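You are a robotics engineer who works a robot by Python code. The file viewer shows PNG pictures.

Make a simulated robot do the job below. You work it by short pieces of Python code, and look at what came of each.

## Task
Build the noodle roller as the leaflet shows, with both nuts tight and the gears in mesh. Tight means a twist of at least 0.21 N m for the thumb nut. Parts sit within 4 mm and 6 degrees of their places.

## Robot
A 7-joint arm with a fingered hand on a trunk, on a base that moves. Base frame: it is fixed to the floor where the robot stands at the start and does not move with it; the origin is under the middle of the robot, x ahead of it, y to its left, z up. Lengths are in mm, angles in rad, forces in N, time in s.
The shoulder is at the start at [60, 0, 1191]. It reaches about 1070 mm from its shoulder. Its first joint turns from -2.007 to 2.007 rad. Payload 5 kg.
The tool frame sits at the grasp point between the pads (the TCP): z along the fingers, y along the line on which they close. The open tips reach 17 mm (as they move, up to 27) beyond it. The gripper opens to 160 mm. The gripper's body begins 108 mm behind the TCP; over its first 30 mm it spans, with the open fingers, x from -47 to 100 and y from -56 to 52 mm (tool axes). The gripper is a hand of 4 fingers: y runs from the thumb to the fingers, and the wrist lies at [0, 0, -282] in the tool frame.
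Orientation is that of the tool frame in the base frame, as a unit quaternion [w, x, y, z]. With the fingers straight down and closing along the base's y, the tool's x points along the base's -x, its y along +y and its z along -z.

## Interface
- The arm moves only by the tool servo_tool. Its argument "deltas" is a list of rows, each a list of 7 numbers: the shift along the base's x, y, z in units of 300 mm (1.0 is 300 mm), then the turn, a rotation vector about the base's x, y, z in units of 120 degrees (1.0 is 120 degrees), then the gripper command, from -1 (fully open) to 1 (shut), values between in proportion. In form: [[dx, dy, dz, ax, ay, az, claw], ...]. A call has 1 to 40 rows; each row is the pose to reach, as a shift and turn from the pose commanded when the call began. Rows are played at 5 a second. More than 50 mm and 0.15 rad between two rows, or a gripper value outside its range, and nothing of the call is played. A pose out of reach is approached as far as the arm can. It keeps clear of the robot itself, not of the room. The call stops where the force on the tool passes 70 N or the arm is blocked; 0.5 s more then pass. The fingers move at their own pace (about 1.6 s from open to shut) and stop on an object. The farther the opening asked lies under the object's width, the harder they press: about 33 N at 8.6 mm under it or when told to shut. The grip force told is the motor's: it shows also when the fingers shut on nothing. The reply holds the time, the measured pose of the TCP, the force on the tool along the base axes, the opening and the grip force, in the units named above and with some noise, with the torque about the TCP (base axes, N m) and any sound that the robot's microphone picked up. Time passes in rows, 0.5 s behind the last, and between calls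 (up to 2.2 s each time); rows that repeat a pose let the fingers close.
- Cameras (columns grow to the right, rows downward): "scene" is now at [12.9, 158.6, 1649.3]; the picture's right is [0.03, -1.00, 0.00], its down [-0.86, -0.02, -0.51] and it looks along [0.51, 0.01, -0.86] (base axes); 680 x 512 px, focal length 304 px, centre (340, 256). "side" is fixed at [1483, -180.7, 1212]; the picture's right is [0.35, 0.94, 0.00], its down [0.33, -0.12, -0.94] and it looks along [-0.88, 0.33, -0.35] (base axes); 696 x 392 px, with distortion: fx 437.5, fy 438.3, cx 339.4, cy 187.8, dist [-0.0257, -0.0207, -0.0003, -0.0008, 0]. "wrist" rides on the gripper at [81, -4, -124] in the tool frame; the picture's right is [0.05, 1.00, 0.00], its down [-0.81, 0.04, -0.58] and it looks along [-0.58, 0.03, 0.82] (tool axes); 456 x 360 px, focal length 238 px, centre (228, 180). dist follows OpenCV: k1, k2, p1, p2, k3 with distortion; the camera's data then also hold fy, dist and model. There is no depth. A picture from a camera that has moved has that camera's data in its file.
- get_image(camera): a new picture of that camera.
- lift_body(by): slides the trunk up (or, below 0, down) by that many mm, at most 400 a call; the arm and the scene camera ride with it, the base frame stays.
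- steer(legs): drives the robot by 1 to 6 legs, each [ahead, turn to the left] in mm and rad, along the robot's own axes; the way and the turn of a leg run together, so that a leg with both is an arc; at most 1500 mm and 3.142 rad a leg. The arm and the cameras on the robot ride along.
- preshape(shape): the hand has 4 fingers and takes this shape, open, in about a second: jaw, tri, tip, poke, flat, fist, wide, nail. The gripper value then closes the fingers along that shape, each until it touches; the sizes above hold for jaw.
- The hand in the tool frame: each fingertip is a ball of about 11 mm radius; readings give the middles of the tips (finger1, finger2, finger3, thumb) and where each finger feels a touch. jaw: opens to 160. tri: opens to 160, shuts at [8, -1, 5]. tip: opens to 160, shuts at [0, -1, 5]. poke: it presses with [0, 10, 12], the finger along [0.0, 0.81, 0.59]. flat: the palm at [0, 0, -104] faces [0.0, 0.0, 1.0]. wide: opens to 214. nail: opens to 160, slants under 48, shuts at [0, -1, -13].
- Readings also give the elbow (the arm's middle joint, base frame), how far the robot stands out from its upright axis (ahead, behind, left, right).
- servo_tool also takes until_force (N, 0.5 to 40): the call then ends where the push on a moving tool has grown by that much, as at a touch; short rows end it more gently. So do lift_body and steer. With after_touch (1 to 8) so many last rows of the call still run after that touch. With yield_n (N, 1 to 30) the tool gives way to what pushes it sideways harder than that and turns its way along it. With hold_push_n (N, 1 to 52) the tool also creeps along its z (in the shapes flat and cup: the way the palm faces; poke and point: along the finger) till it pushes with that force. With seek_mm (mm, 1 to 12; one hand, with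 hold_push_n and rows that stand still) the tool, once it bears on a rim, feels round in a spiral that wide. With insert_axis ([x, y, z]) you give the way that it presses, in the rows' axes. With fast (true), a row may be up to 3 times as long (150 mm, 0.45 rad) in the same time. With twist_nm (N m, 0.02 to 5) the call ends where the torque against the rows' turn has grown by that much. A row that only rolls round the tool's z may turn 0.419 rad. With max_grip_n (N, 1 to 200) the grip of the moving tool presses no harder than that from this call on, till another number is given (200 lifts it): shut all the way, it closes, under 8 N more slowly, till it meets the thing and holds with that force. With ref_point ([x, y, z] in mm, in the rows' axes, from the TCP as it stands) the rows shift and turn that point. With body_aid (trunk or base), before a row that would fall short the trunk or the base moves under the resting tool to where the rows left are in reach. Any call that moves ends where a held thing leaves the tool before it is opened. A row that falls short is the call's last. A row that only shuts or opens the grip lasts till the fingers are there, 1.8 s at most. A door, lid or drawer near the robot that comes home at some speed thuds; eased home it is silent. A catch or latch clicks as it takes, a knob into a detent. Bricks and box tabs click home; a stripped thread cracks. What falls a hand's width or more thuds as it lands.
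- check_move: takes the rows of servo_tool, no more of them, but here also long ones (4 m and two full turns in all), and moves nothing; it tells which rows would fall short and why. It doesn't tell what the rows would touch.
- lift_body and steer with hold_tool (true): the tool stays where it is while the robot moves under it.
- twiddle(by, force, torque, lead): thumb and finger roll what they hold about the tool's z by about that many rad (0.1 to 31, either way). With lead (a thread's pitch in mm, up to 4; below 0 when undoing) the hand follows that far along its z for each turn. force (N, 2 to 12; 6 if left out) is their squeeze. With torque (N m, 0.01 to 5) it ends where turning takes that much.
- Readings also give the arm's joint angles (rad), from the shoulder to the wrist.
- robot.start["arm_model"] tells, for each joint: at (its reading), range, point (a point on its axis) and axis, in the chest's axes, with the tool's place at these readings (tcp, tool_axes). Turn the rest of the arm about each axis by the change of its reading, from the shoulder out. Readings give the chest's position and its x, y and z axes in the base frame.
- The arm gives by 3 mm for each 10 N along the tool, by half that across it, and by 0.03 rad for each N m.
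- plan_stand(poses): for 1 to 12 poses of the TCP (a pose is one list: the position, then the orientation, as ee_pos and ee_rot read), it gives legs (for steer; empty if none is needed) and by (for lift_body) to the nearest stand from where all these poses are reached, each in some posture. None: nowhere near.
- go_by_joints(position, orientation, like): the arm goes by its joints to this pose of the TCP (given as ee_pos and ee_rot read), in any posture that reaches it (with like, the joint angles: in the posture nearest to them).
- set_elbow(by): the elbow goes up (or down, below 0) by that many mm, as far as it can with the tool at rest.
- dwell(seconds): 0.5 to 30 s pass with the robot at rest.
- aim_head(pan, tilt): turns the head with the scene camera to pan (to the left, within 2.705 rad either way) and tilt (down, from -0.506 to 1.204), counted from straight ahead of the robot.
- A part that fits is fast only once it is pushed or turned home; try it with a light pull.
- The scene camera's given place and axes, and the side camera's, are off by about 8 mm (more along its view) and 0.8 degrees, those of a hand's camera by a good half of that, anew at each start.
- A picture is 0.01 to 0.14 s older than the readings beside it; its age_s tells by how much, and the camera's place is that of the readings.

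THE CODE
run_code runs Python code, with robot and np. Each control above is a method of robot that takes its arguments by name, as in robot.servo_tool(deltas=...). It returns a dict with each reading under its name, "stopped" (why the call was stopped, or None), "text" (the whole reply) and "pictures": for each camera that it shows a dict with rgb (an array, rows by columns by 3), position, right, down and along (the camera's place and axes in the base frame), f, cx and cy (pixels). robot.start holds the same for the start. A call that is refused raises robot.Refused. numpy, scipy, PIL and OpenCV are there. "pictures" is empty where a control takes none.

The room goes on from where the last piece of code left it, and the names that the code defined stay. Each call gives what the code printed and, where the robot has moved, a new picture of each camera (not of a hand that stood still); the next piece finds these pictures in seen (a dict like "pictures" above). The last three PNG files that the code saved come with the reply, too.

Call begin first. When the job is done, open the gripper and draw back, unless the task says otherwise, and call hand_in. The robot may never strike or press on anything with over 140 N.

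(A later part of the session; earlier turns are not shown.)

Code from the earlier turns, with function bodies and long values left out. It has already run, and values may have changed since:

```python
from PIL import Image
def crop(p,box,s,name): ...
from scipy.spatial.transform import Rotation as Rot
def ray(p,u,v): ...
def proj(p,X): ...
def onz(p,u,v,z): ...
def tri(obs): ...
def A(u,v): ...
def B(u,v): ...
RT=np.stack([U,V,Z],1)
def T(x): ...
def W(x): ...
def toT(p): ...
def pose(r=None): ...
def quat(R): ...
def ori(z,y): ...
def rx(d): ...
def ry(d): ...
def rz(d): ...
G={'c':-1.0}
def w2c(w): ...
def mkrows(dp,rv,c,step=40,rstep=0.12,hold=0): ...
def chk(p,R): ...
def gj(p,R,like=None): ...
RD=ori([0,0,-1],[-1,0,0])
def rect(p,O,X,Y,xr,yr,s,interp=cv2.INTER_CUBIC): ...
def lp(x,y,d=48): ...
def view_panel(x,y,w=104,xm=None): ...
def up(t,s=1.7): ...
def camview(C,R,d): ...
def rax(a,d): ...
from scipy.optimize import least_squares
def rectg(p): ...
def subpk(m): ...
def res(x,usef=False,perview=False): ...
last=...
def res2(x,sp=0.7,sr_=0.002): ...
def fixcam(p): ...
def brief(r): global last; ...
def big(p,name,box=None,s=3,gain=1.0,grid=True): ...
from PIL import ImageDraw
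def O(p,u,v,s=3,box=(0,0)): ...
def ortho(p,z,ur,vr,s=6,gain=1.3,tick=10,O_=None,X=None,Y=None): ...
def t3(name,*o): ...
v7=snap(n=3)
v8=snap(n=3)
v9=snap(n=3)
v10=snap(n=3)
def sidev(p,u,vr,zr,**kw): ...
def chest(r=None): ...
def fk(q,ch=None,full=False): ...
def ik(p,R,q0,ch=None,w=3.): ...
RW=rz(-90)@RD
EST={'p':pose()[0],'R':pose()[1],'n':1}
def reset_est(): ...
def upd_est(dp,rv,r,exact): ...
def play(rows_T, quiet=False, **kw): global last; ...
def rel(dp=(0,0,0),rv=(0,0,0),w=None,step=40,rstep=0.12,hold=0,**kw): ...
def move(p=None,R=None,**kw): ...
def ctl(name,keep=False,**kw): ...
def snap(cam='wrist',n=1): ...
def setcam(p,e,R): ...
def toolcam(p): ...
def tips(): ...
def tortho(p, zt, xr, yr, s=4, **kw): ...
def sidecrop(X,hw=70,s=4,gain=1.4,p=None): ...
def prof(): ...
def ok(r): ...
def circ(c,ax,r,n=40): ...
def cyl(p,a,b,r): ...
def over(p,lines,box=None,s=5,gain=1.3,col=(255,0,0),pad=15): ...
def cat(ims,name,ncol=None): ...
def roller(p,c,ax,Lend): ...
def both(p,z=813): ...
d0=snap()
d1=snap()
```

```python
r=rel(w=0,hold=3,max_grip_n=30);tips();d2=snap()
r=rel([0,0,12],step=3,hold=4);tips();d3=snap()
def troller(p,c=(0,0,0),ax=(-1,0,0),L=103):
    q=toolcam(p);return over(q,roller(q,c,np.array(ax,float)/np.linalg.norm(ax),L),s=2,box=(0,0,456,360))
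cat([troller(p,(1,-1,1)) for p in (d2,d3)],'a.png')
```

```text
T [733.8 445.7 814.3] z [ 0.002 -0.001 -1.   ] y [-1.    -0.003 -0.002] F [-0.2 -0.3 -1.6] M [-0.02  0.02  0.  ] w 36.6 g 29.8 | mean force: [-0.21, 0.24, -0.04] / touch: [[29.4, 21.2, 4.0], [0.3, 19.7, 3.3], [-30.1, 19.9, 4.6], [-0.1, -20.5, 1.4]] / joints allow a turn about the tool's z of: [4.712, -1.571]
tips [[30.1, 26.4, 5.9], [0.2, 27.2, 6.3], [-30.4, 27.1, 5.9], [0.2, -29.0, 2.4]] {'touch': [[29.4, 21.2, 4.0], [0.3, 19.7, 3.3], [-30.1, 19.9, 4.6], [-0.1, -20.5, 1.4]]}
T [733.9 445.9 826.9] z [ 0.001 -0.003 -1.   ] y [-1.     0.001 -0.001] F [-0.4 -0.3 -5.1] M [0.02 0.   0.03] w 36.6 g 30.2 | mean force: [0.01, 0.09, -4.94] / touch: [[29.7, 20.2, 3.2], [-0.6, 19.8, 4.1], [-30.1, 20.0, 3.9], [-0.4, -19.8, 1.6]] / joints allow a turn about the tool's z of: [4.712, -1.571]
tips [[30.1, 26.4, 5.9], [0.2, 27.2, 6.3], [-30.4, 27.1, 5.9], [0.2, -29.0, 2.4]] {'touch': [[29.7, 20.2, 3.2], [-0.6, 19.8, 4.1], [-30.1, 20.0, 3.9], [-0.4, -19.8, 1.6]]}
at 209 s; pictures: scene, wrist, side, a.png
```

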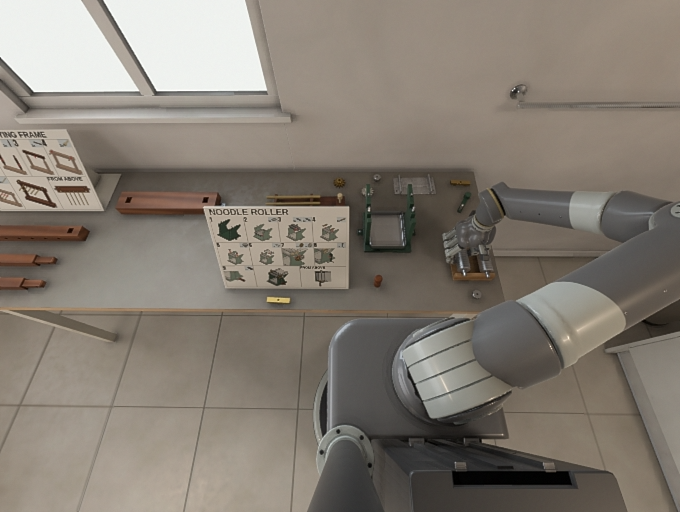

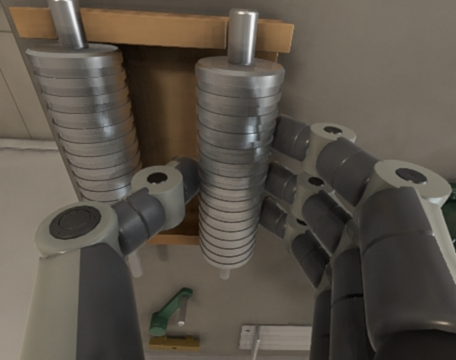

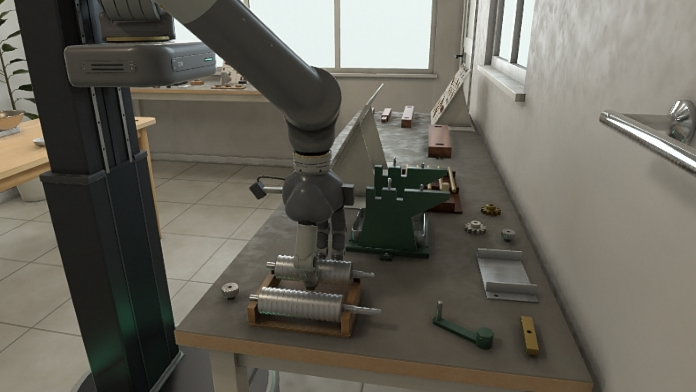

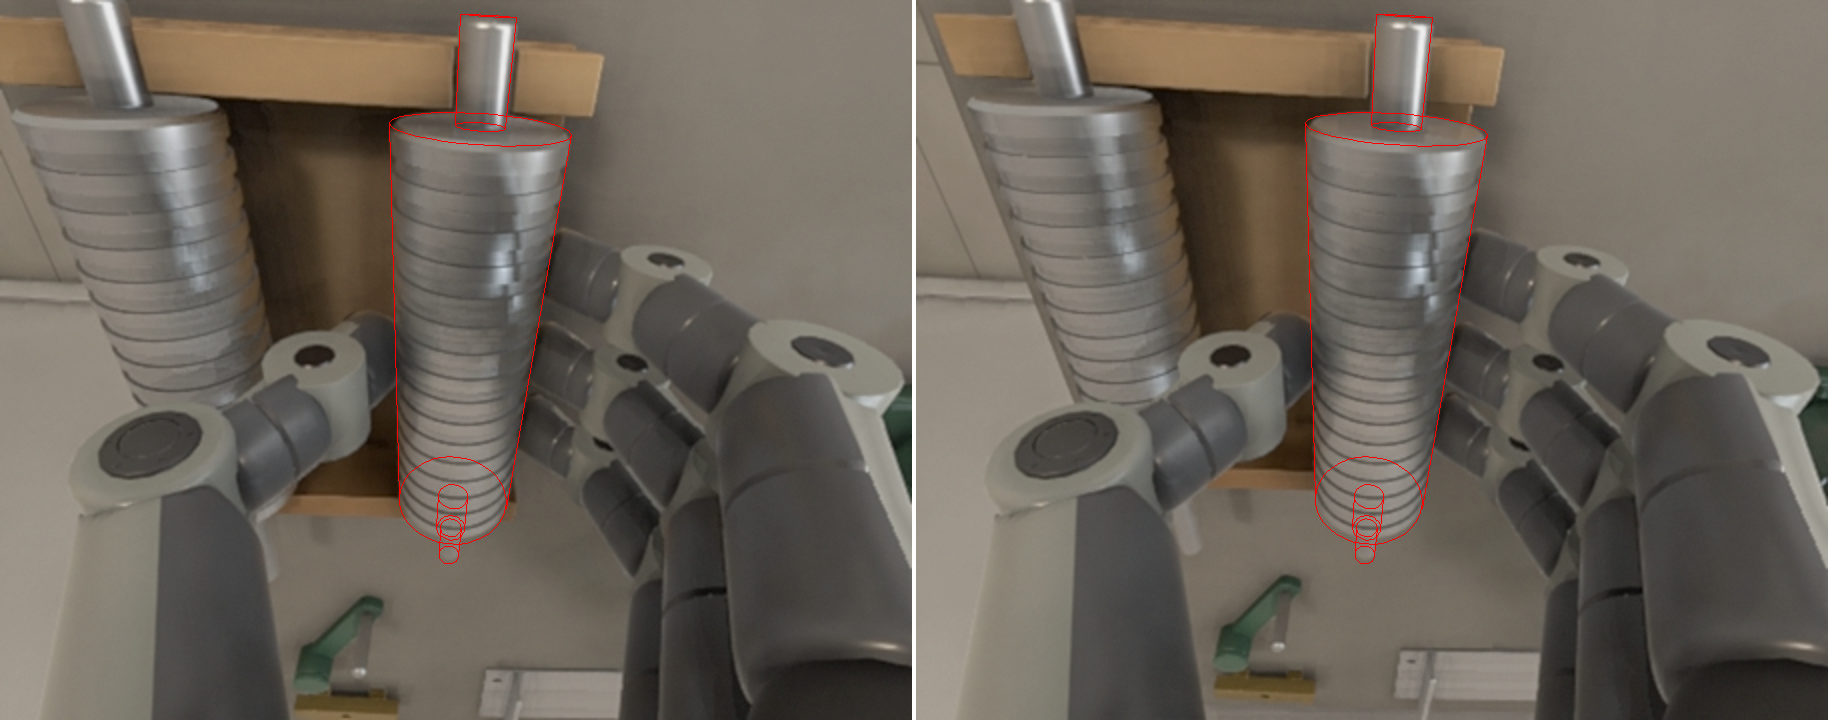

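```python
FC=np.array([490.4,555.5,917.2])
def framelines(F=None):
    F=FC if F is None else F;L=[]
    prof_=[(-44,0),(-29.3,0),(-27.5,-4),(-27.5,-20),(-14.5,-20),(-14.5,-4),(-12.8,0),(12.8,0),(14.5,-4),(14.5,-20),(27.5,-20),(27.5,-4),(29.3,0),(114,0)]
    for s in(1,-1):
        for du in(66.3,79.9): L.append(F+np.array([[s*du,a,b] for a,b in prof_]))
        for a in(-44,-29.3,-12.8,12.8,29.3,114): L.append(F+np.array([[s*66.3,a,0],[s*79.9,a,0]]))
        L+= [circ(F+[s*73,0,0],[0,0,1],3),circ(F+[s*73,0,21],[0,0,1],3),circ(F+[s*73,62,0],[0,0,1],2.7),circ(F+[s*73,62,12],[0,0,1],2.7)]
    return L
ok(move([735,447,970],RD,step=20,quiet=True))
ok(move([560,560,975],RW,step=20,quiet=True))
ok(move([490.8,577.5,962],RW,step=20,hold=2));tips();e0=snap(n=2)
over(e0,framelines(),s=3.5,box=(0,0,456,360)).save('a.png');troller(e0,(.5,-1,1)).save('b.png')
```

```text
T [490.1 578.2 962.6] z [ 0.002 -0.001 -1.   ] y [ 0.     1.    -0.001] F [ 0.3 -0.3 -5.4] M [-0.01  0.   -0.02] w 35.5 g 30.2 | mean force: [-0.49, 0.45, -4.73] / touch: [[30.4, 19.0, 3.6], [0.1, 18.5, 4.2], [-30.3, 18.9, 4.3], [-0.1, -20.1, 1.9]] / joints allow a turn about the tool's z of: [4.363, -3.316]
tips [[30.1, 26.4, 5.9], [0.2, 27.2, 6.3], [-30.4, 27.1, 5.9], [-0.4, -30.0, 2.7]] {'touch': [[30.4, 19.0, 3.6], [0.1, 18.5, 4.2], [-30.3, 18.9, 4.3], [-0.1, -20.1, 1.9]]}
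at 215 s; pictures: scene, wrist, side, a.png, b.png
```

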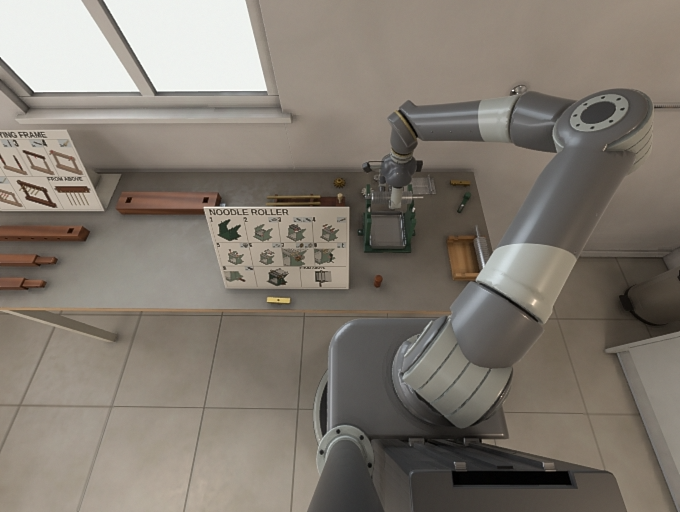

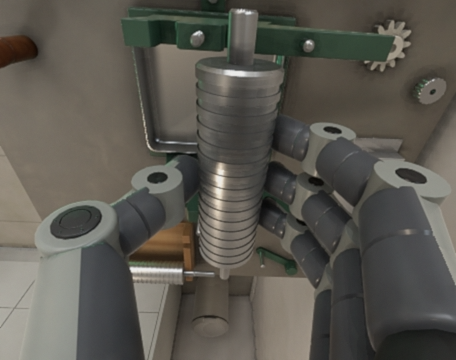

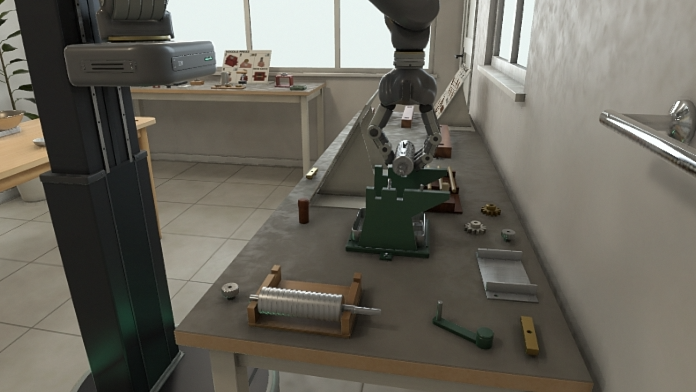

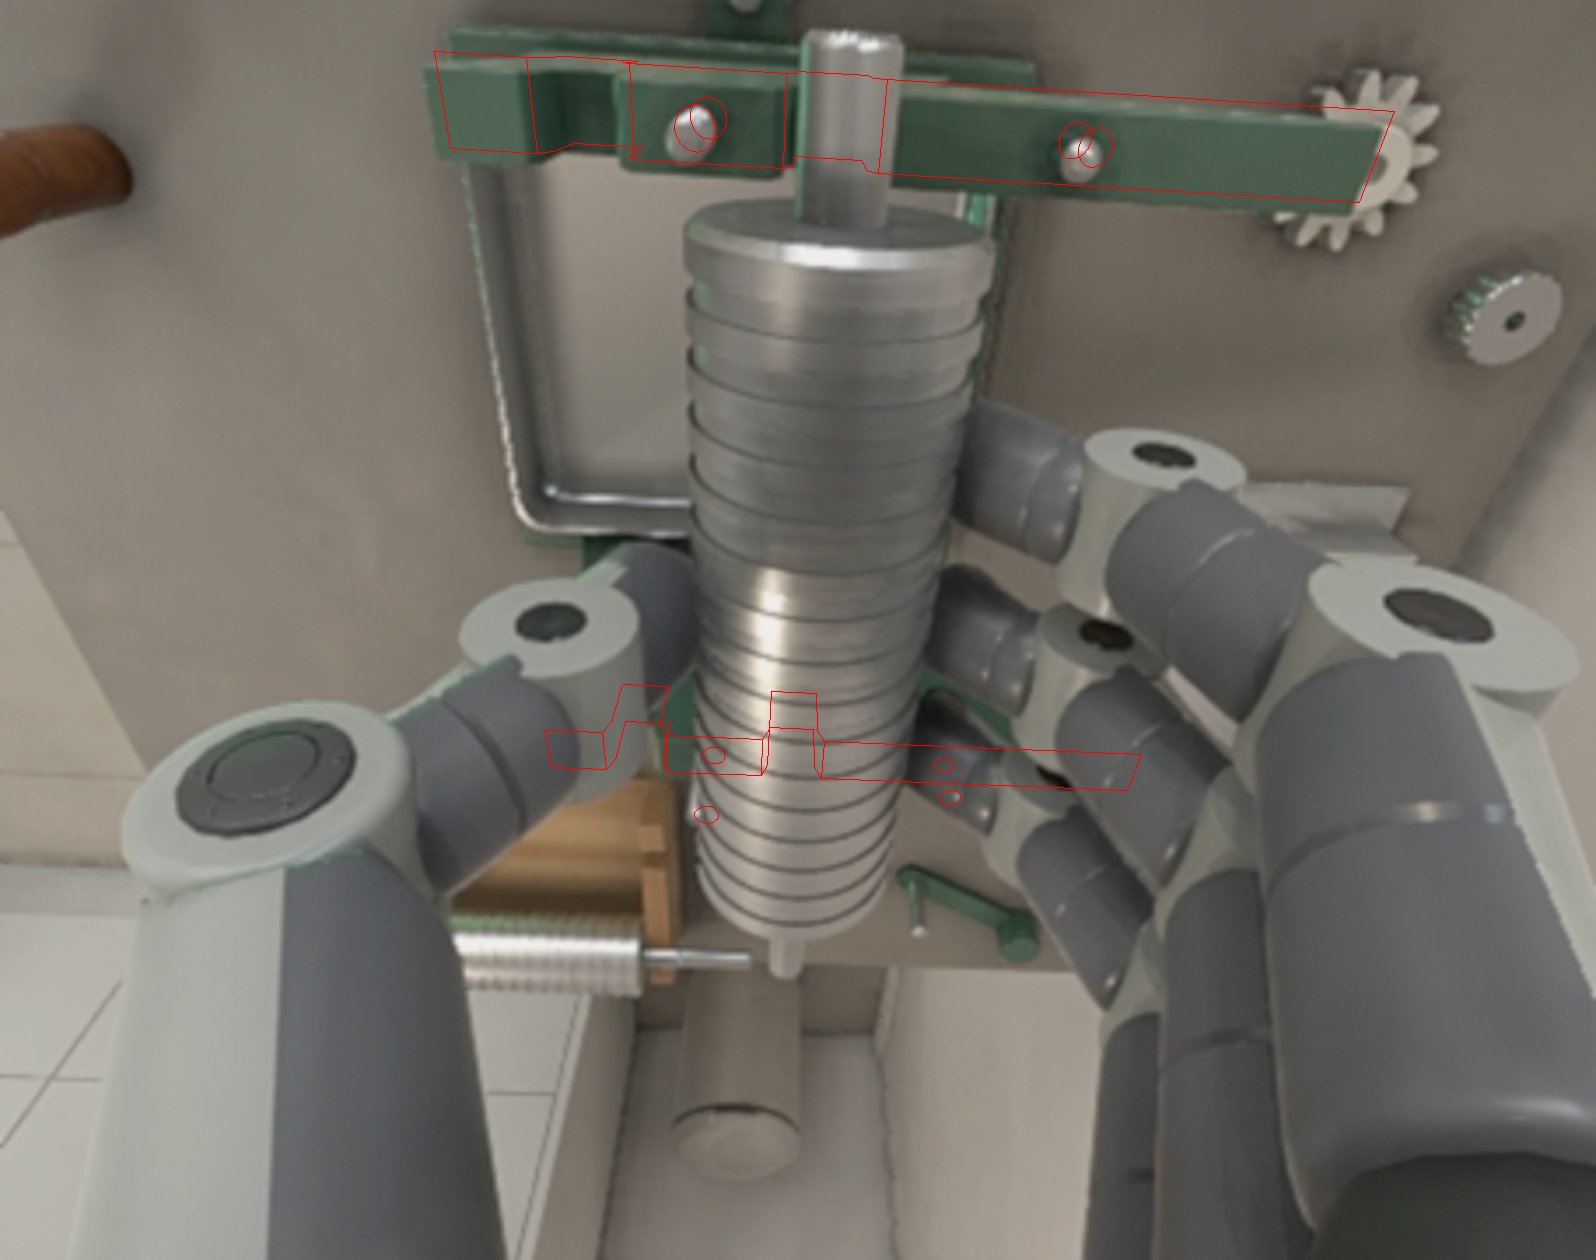

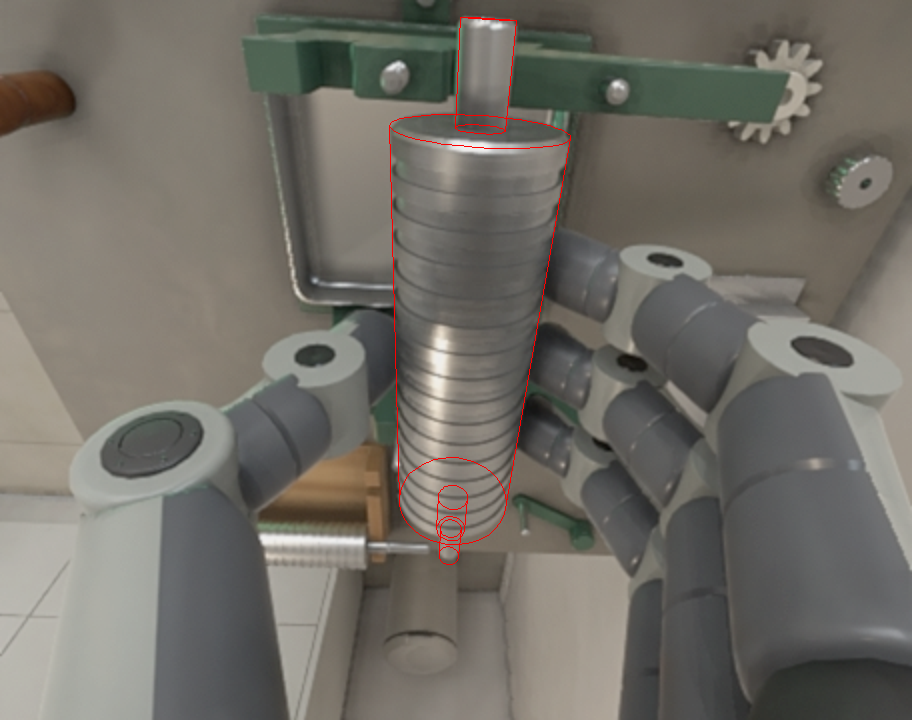

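```python
def fitF(p,pairs,s=1,box=(0,0),F=None,zw=1.0):
    F=FC if F is None else F
    M=np.array([a for a,b in pairs],float);uv=np.array([b for a,b in pairs],float)/s+box[:2]
    r=least_squares(lambda d:np.r_[(proj(p,F+d+M)-uv).ravel(),zw*0.3*d[2]],np.zeros(3));print('dF',r.x.round(2),'res',r.fun.round(1));return r.x
dF=fitF(e0,[((-79.9,-44,0),(426,69)),((-66.3,-44,0),(440,161)),((-79.9,114,0),(1385,125)),((-66.3,114,0),(1352,213)),((-73,62,12),(1082,163)),((-66.3,-29.3,0),(531,166)),((-66.3,-12.8,0),(626,170))],3.5)
ok(move(np.array([490.8,577.5,942])+[dF[0],dF[1],0],RW,step=5,hold=2));e1=snap(n=2)
over(e1,framelines(FC+dF),s=5,box=(100,0,420,130)).save('a.png')
sidecrop(np.array([570,570,920]),hw=35,s=12).save('b.png')
```

```text
dF [ 1.91 -1.44  0.99] res [-0.  -1.   0.6  0.1 -0.1 -0.1 -0.8  0.5  0.9 -0.4 -0.6  0.2 -0.1  0.7  0.3]
T [492.3 575.4 942.8] z [ 0.002 -0.001 -1.   ] y [ 0.     1.    -0.001] F [ 0.1  0.6 -4.9] M [-0.01 -0.01 -0.01] w 35.4 g 30.1 | mean force: [0.13, 0.19, -5.25] / touch: [[30.5, 19.2, 4.5], [0.1, 19.4, 4.5], [-30.6, 19.1, 4.0], [0.7, -20.6, 2.9]] / joints allow a turn about the tool's z of: [2.443, -3.491]
at 217 s; pictures: scene, wrist, side, a.png, b.png
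```

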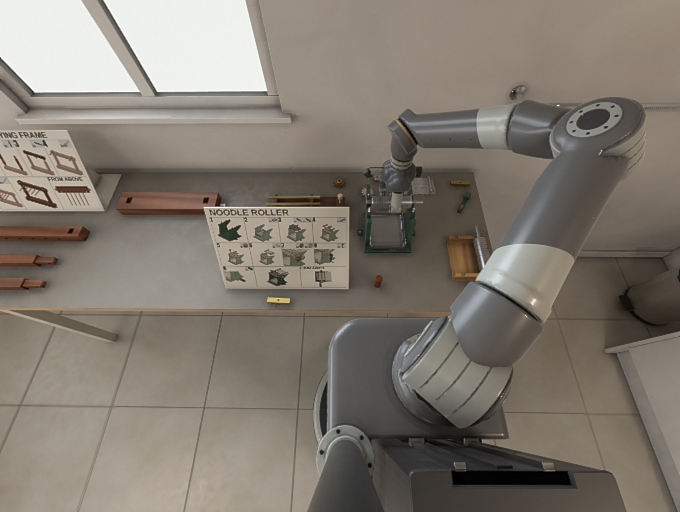

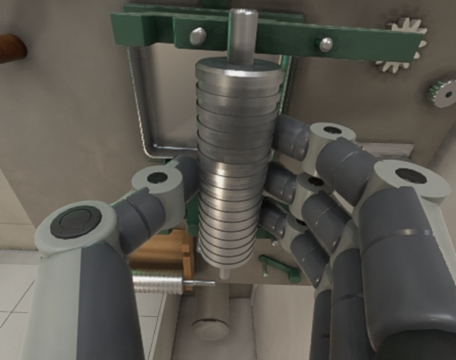

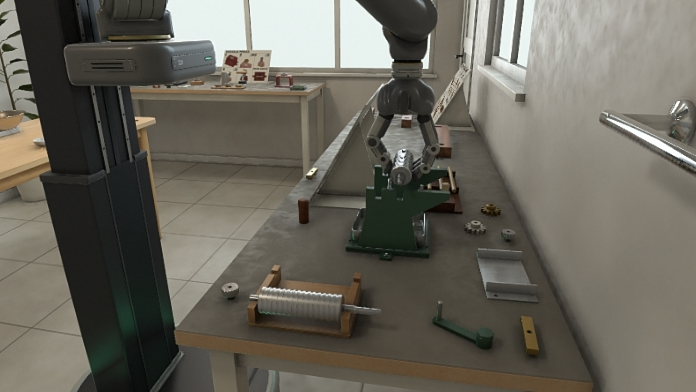

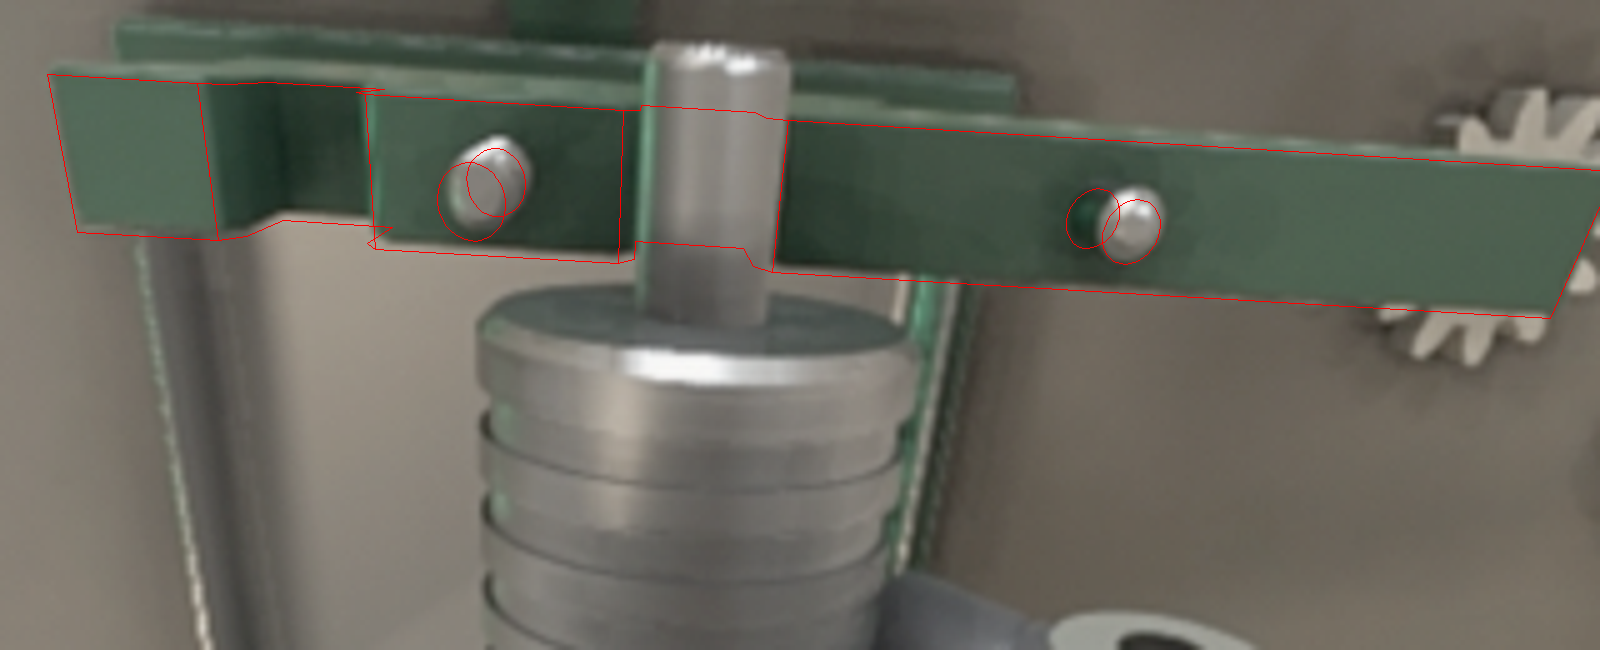

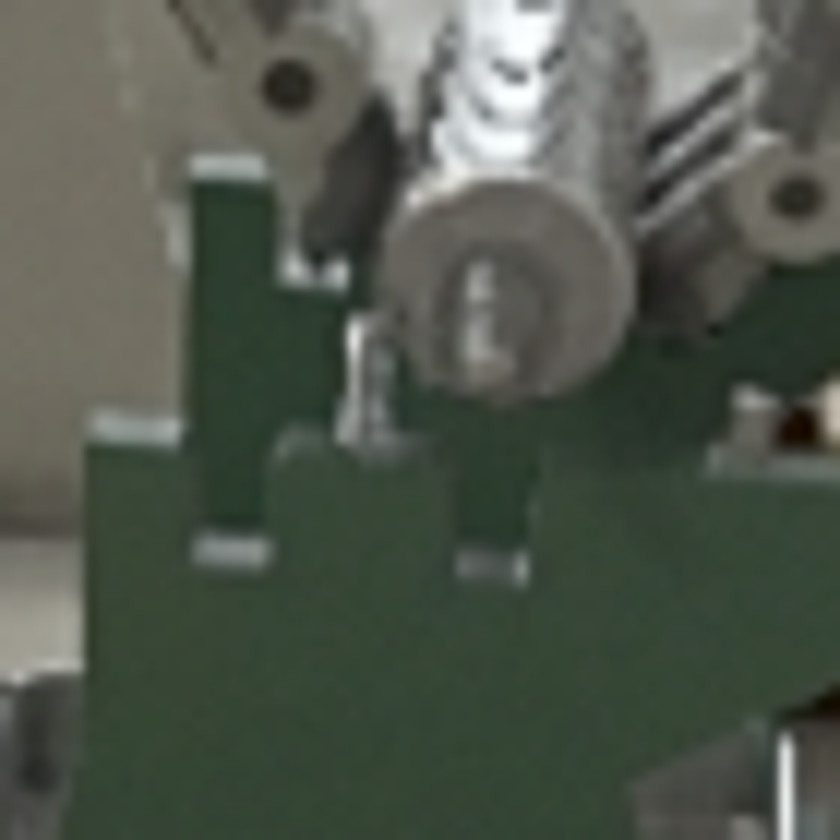

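```python
rel([-0.6,0,0],quiet=True)
r=rel([0,0,-44],step=2,until_force=4);tips()
e1=snap(n=2)
over(e1,framelines(FC+dF),s=4,box=(60,0,440,130)).save('a.png')
sidecrop(np.array([570,570,920]),hw=35,s=12).save('b.png')
```

```text
T [493.2 578.1 904.2] z [ 0.002 -0.001 -1.   ] y [ 0.     1.    -0.001] F [ 0.5  0.4 -3.9] M [ 0.01 -0.03 -0.03] w 35.4 g 30.3 | touch: [[29.9, 18.8, 4.0], [-0.3, 19.5, 3.8], [-29.9, 19.1, 4.4], [-0.1, -18.9, 2.0]] / joints allow a turn about the tool's z of: [2.443, -3.491] / stopped in row 21: the force on the tool changed by as much as was asked; the commanded pose now lies on the row's line, as far along as the tool got
tips [[30.1, 26.4, 5.9], [0.2, 27.2, 6.3], [-30.4, 27.1, 5.9], [0.2, -30.8, 4.7]] {'touch': [[29.9, 18.8, 4.0], [-0.3, 19.5, 3.8], [-29.9, 19.1, 4.4], [-0.1, -18.9, 2.0]]}
at 222 s; pictures: scene, wrist, side, a.png, b.png
```

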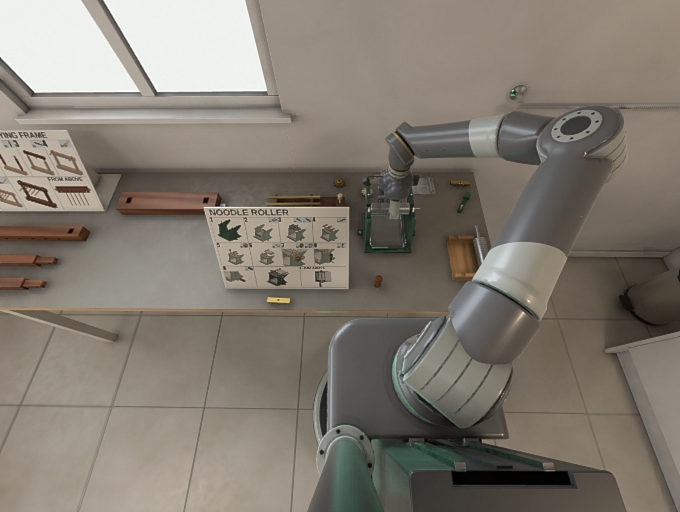

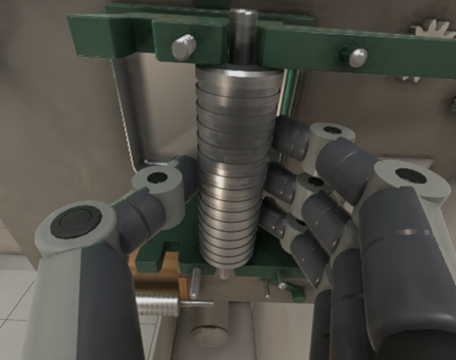

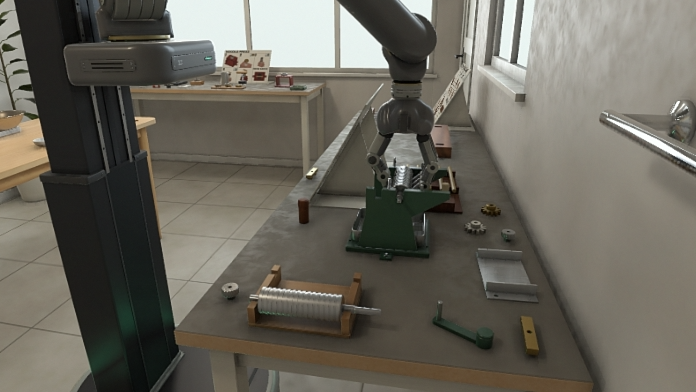

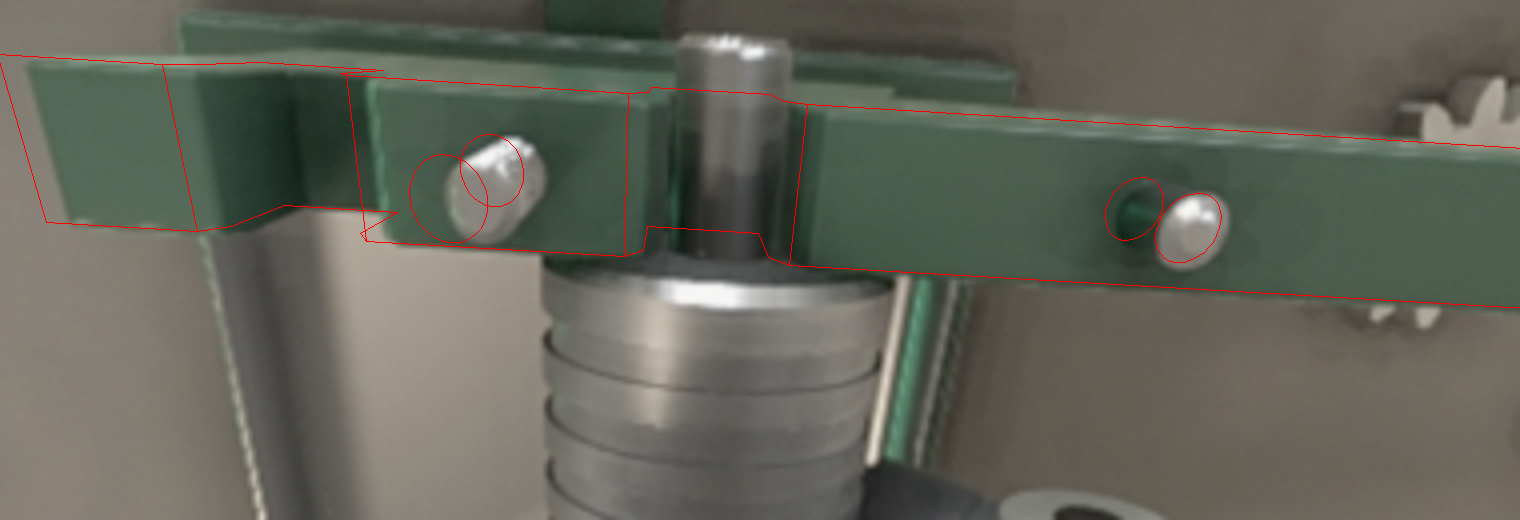

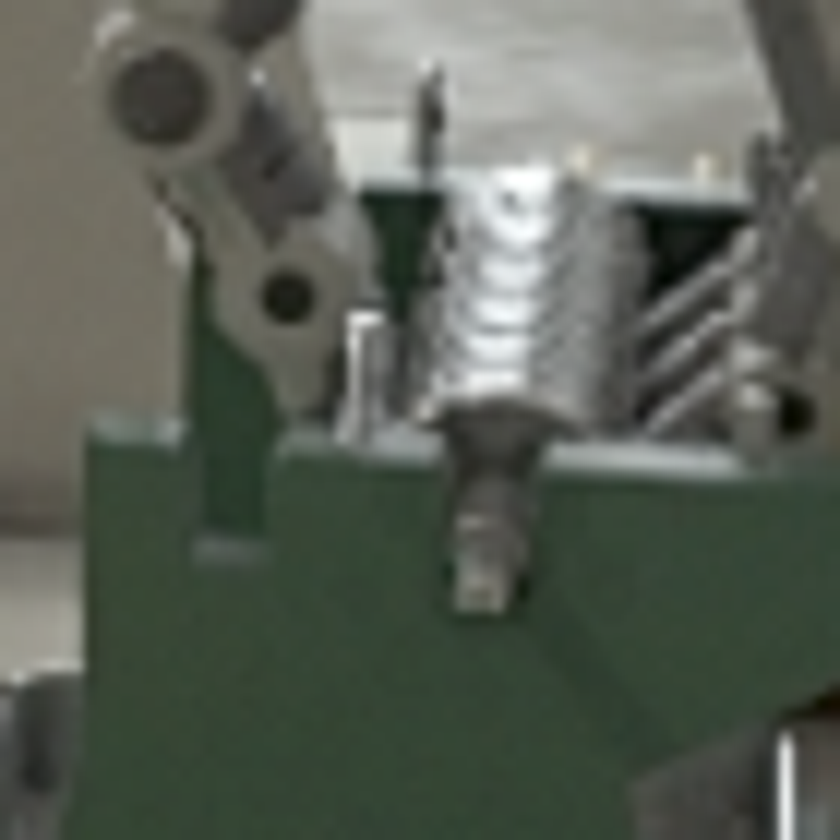

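```python
def upd_est(dp,rv,r,exact):
    pm,Rm=pose(r)
    if not exact and "lies on the row's line" in r['text'] and np.linalg.norm(rv)<0.01 and np.linalg.norm(dp)>0:
        d=dp/np.linalg.norm(dp);dp=d*((pm-EST['p'])@d);rv=rv*0;exact=True
    pp=EST['p']+dp;Rp=Rot.from_rotvec(rv).as_matrix()@EST['R']
    er=Rot.from_matrix(Rm@Rp.T).as_rotvec()
    if not exact or np.linalg.norm(pm-pp)>4 or np.linalg.norm(er)>0.02:
        EST['p'],EST['R'],EST['n']=pm,Rm,1;return
    EST['n']=min(EST['n']+1,5);k=1/EST['n']
    EST['p']=pp+k*(pm-pp);EST['R']=Rot.from_rotvec(k*er).as_matrix()@Rp
def brief(r):
    global last
    last=r
    R=RT.T@Rot.from_quat(np.roll(r['ee_rot'],-1)).as_matrix()
    ls=r['text'].split('\n');keys=('clock','ee_pos','ee_rot','ft_force','torque:','grip_width','gripper_force','shape','fingertips','joint angles','elbow','trunk travel','robot x','stands out','chest','head pan','joints allow','mean force')
    ex=[l.replace("the force on the tool changed by as much as was asked; the commanded pose now lies on the row's line, as far along as the tool got",'force') for l in ls if not l.startswith(keys)]
    F=T(r['mean force']) if 'mean force' in r else T(r['ft_force'])
    print('T',T(r['ee_pos']).round(1),'z',R[:,2].round(3),'y',R[:,1].round(3),'Fm' if 'mean force' in r else 'F',F.round(1),'M',T(r['torque']).round(2),'w',r['grip_width'],'g',r['gripper_force'],'|',' / '.join(ex))
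def tips(): print('tips',last['fingertips'])
r=rel([0,0,-0.7],hold=2)
r=rel(w=52,hold=3)
ok(rel([0,0,30],step=6,until_force=3))
ok(move([490,577,985],step=25,quiet=True));f0=snap()
ok(move([814,447,960],RD,w=52,hold=1,quiet=True))
ok(move([814,447,865],RD,step=25,hold=2));d0=snap()
cat([over(f0,roller(f0,FC+[0,21,-14.3],[1,0,0],104)+framelines(),s=2,box=(0,0,456,360)),over(d0,both(d0),s=2,box=(0,0,456,360))],'a.png')
```

```text
T [493.  577.6 904.2] z [ 0.002 -0.001 -1.   ] y [ 0.     1.    -0.001] Fm [-0.1  0.2 -3.1] M [ 0.02  0.05 -0.02] w 35.4 g 30.1 | touch: [[30.0, 19.1, 3.5], [-0.3, 18.4, 4.3], [-30.5, 19.1, 3.4], [0.1, -20.0, 2.7]]
T [491.8 576.6 904.8] z [ 0.002 -0.001 -1.   ] y [ 0.     1.    -0.001] Fm [0.1 0.1 0.3] M [-0.01  0.    0.04] w 52.3 g 0.1 | 
T [491.8 575.9 933.8] z [ 0.002 -0.001 -1.   ] y [ 0.     1.    -0.001] F [0.6 0.8 0.5] M [ 0.02 -0.01 -0.02] w 52.4 g 0.1 | 
T [814.2 445.4 864.7] z [-0.005 -0.004 -1.   ] y [-1.    -0.     0.005] Fm [ 0.1  0.1 -0.4] M [ 0.02  0.03 -0.05] w 52.4 g 0.1 |
at 232 s; pictures: scene, wrist, side, a.png
```

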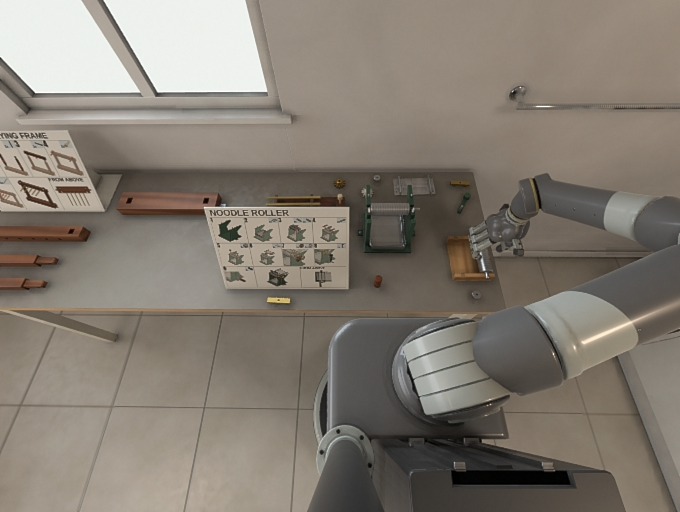

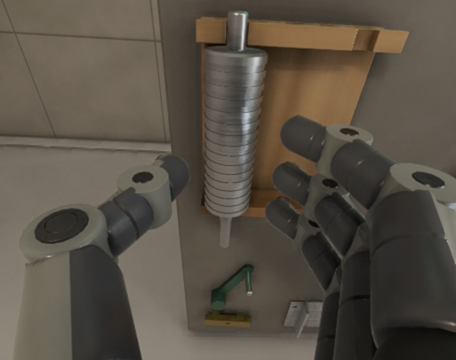

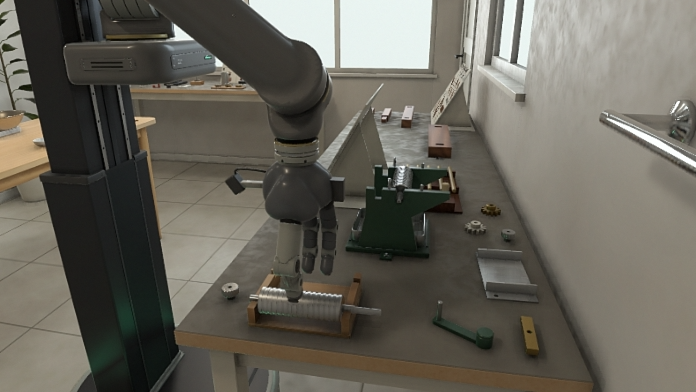

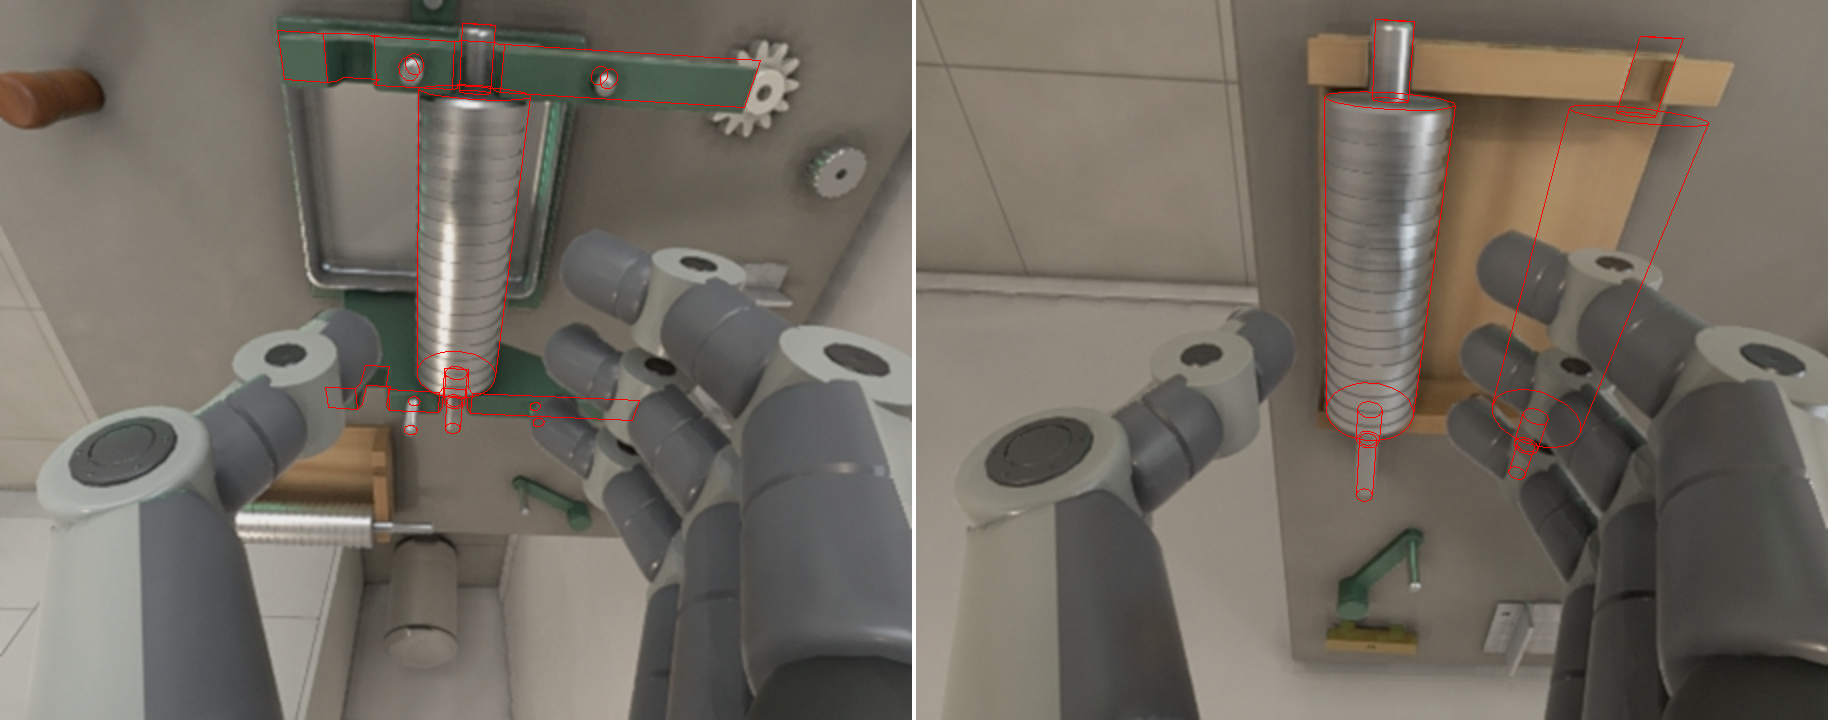

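```python
r=move([814,447,815],RD,step=4,until_force=3);ok(r)
r=rel(w=0,hold=3,max_grip_n=32);tips();d2=snap()
r=rel([0,0,12],step=3,hold=4);tips();d3=snap()
cat([troller(p,(.5,-1,1),L=126) for p in (d2,d3)],'a.png')
RL=rx(68)@RW;print(RL)
q,e=ik([491,534,904],RL,last['joint angles']);print(q,e)
```

```text
T [813.2 447.1 814.4] z [-0.003 -0.005 -1.   ] y [-1.    -0.     0.003] F [-0.5 -0.3 -0.1] M [-0.01  0.01 -0.01] w 52.4 g 0.0 | 
T [813.3 447.2 813.9] z [-0.004 -0.002 -1.   ] y [-1.    -0.     0.004] Fm [-0.1 -0.   0.2] M [-0.02  0.01  0.03] w 36.0 g 32.1 | touch: [[30.3, 18.9, 4.3], [0.0, 19.8, 3.7], [-29.9, 19.5, 4.0], [0.2, -21.4, 2.0]]
tips [[29.7, 27.1, 6.3], [0.2, 26.6, 6.8], [-29.3, 27.8, 6.3], [0.3, -29.8, 2.9]]
T [814.1 447.  827.4] z [-0.005 -0.004 -1.   ] y [-1.    -0.     0.005] Fm [ 0.1 -0.  -5. ] M [-0.02  0.03  0.  ] w 35.9 g 31.9 | touch: [[30.3, 19.2, 4.3], [1.0, 19.0, 4.5], [-29.4, 20.6, 3.4], [0.9, -20.3, 0.9]]
tips [[29.7, 27.1, 6.3], [0.2, 26.6, 6.8], [-29.3, 27.8, 6.3], [0.3, -29.8, 2.9]]
[[-1.    -0.     0.   ]
 [-0.     0.375  0.927]
 [-0.     0.927 -0.375]]
[ 1.479  2.032  0.806  2.327 -0.143 -1.29  -1.242] 0.019297947221587414
at 238 s; pictures: scene, wrist, side, a.png
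```

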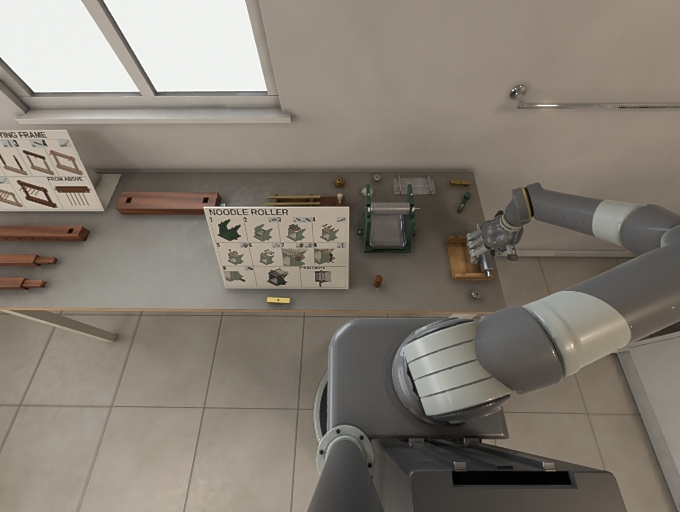

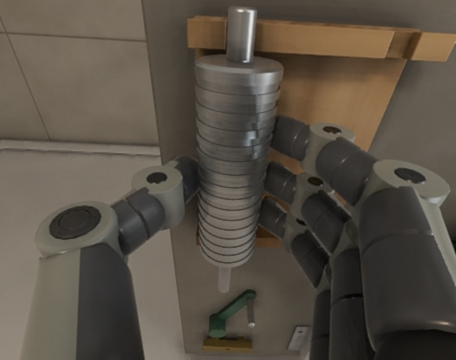

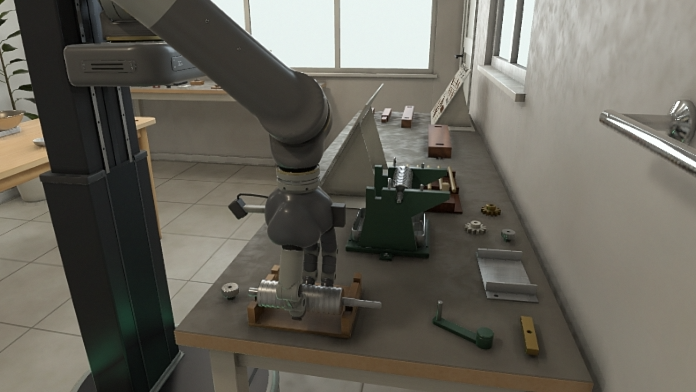

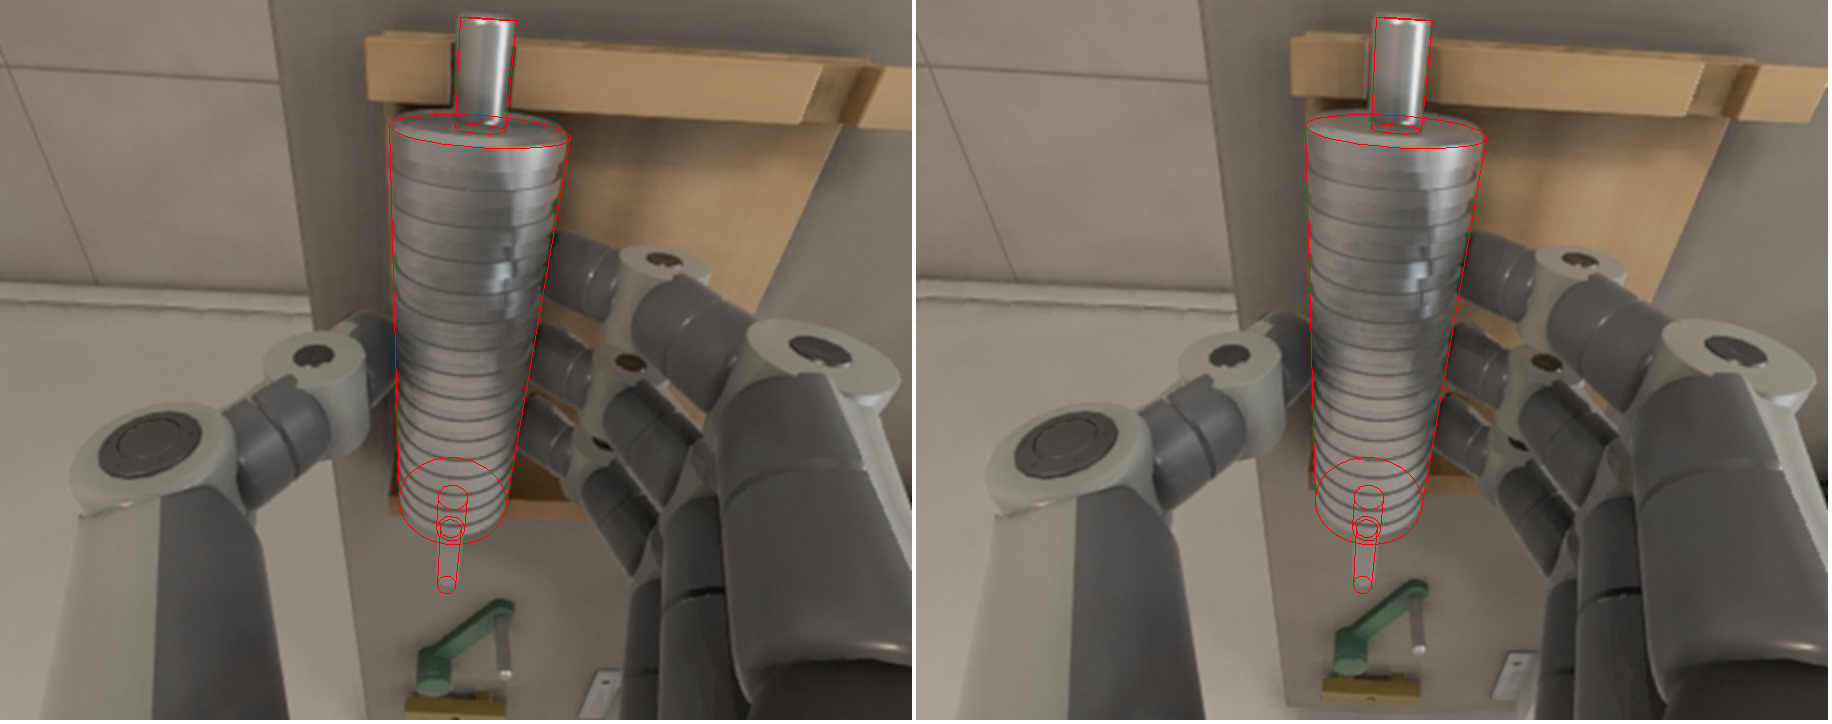

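```python
ok(move([800,447,975],RD,step=20,quiet=True))
ok(move([520,530,985],RW,step=20,quiet=True))
r=ctl('set_elbow',keep=True,by=200);print(r['joint angles'],T(r['elbow']))
def chkp(way):
    p0,R0=EST['p'],EST['R'];rows=[];pp,Rp=p0,R0
    for p,R in way:
        p=np.array(p,float);rv=Rot.from_matrix(R@Rp.T).as_rotvec();n=int(max(1,np.ceil(np.linalg.norm(p-pp)/60),np.ceil(np.linalg.norm(rv)/0.2)))
        for k in range(1,n+1):
            Rk=Rot.from_rotvec(rv*k/n).as_matrix()@Rp
            rows.append([float(x) for x in list(W(pp+(p-pp)*k/n-p0)/300)+list(W(Rot.from_matrix(Rk@R0.T).as_rotvec())/np.radians(120))+[G['c']]])
        pp,Rp=p,R
    return robot.check_move(deltas=rows)['text'].split('\nfingertips')[0]
print(chkp([([491,534,975],RL),([491,534,904],RL)]))
def track(way,q=None,n=8):
    q=np.array(last['joint angles'] if q is None else q);pp,Rp=fk(q)
    for p,R in way:
        p=np.array(p,float);rv=Rot.from_matrix(R@Rp.T).as_rotvec()
        for k in range(1,n+1):
            q,e=ik(pp+(p-pp)*k/n,Rot.from_rotvec(rv*k/n).as_matrix()@Rp,q)
        print(q.round(2),round(e,1),'elbow',fk(q,full=True)[2][3].round());pp,Rp=p,R
    return q
track([([491,534,975],RL),([491,534,904],RL)])
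```

```text
T [517.6 531.2 986.2] z [ 0.  0. -1.] y [0.002 1.    0.   ] F [-1.5  0.5 -5.1] M [ 0.01 -0.08  0.01] w 35.4 g 31.9 | touch: [[30.4, 20.2, 4.1], [0.1, 19.8, 4.2], [-30.4, 18.8, 3.3], [0.8, -20.9, 2.0]] / out of reach, approached as far as the arm can: row 1
[0.37, 0.696, 0.382, 1.913, -0.609, 0.71, 0.113] [ 581.117  277.444 1570.3  ]
every row is in reach
[-0.09  1.02 -0.07  2.46  0.62 -1.85  0.67] 0.0 elbow [ 460.  366. 1463.]
[-0.06  1.24 -0.04  2.32  0.67 -1.95  0.7 ] 0.0 elbow [ 468.  394. 1385.]
at 245 s; pictures: scene, wrist, side
```

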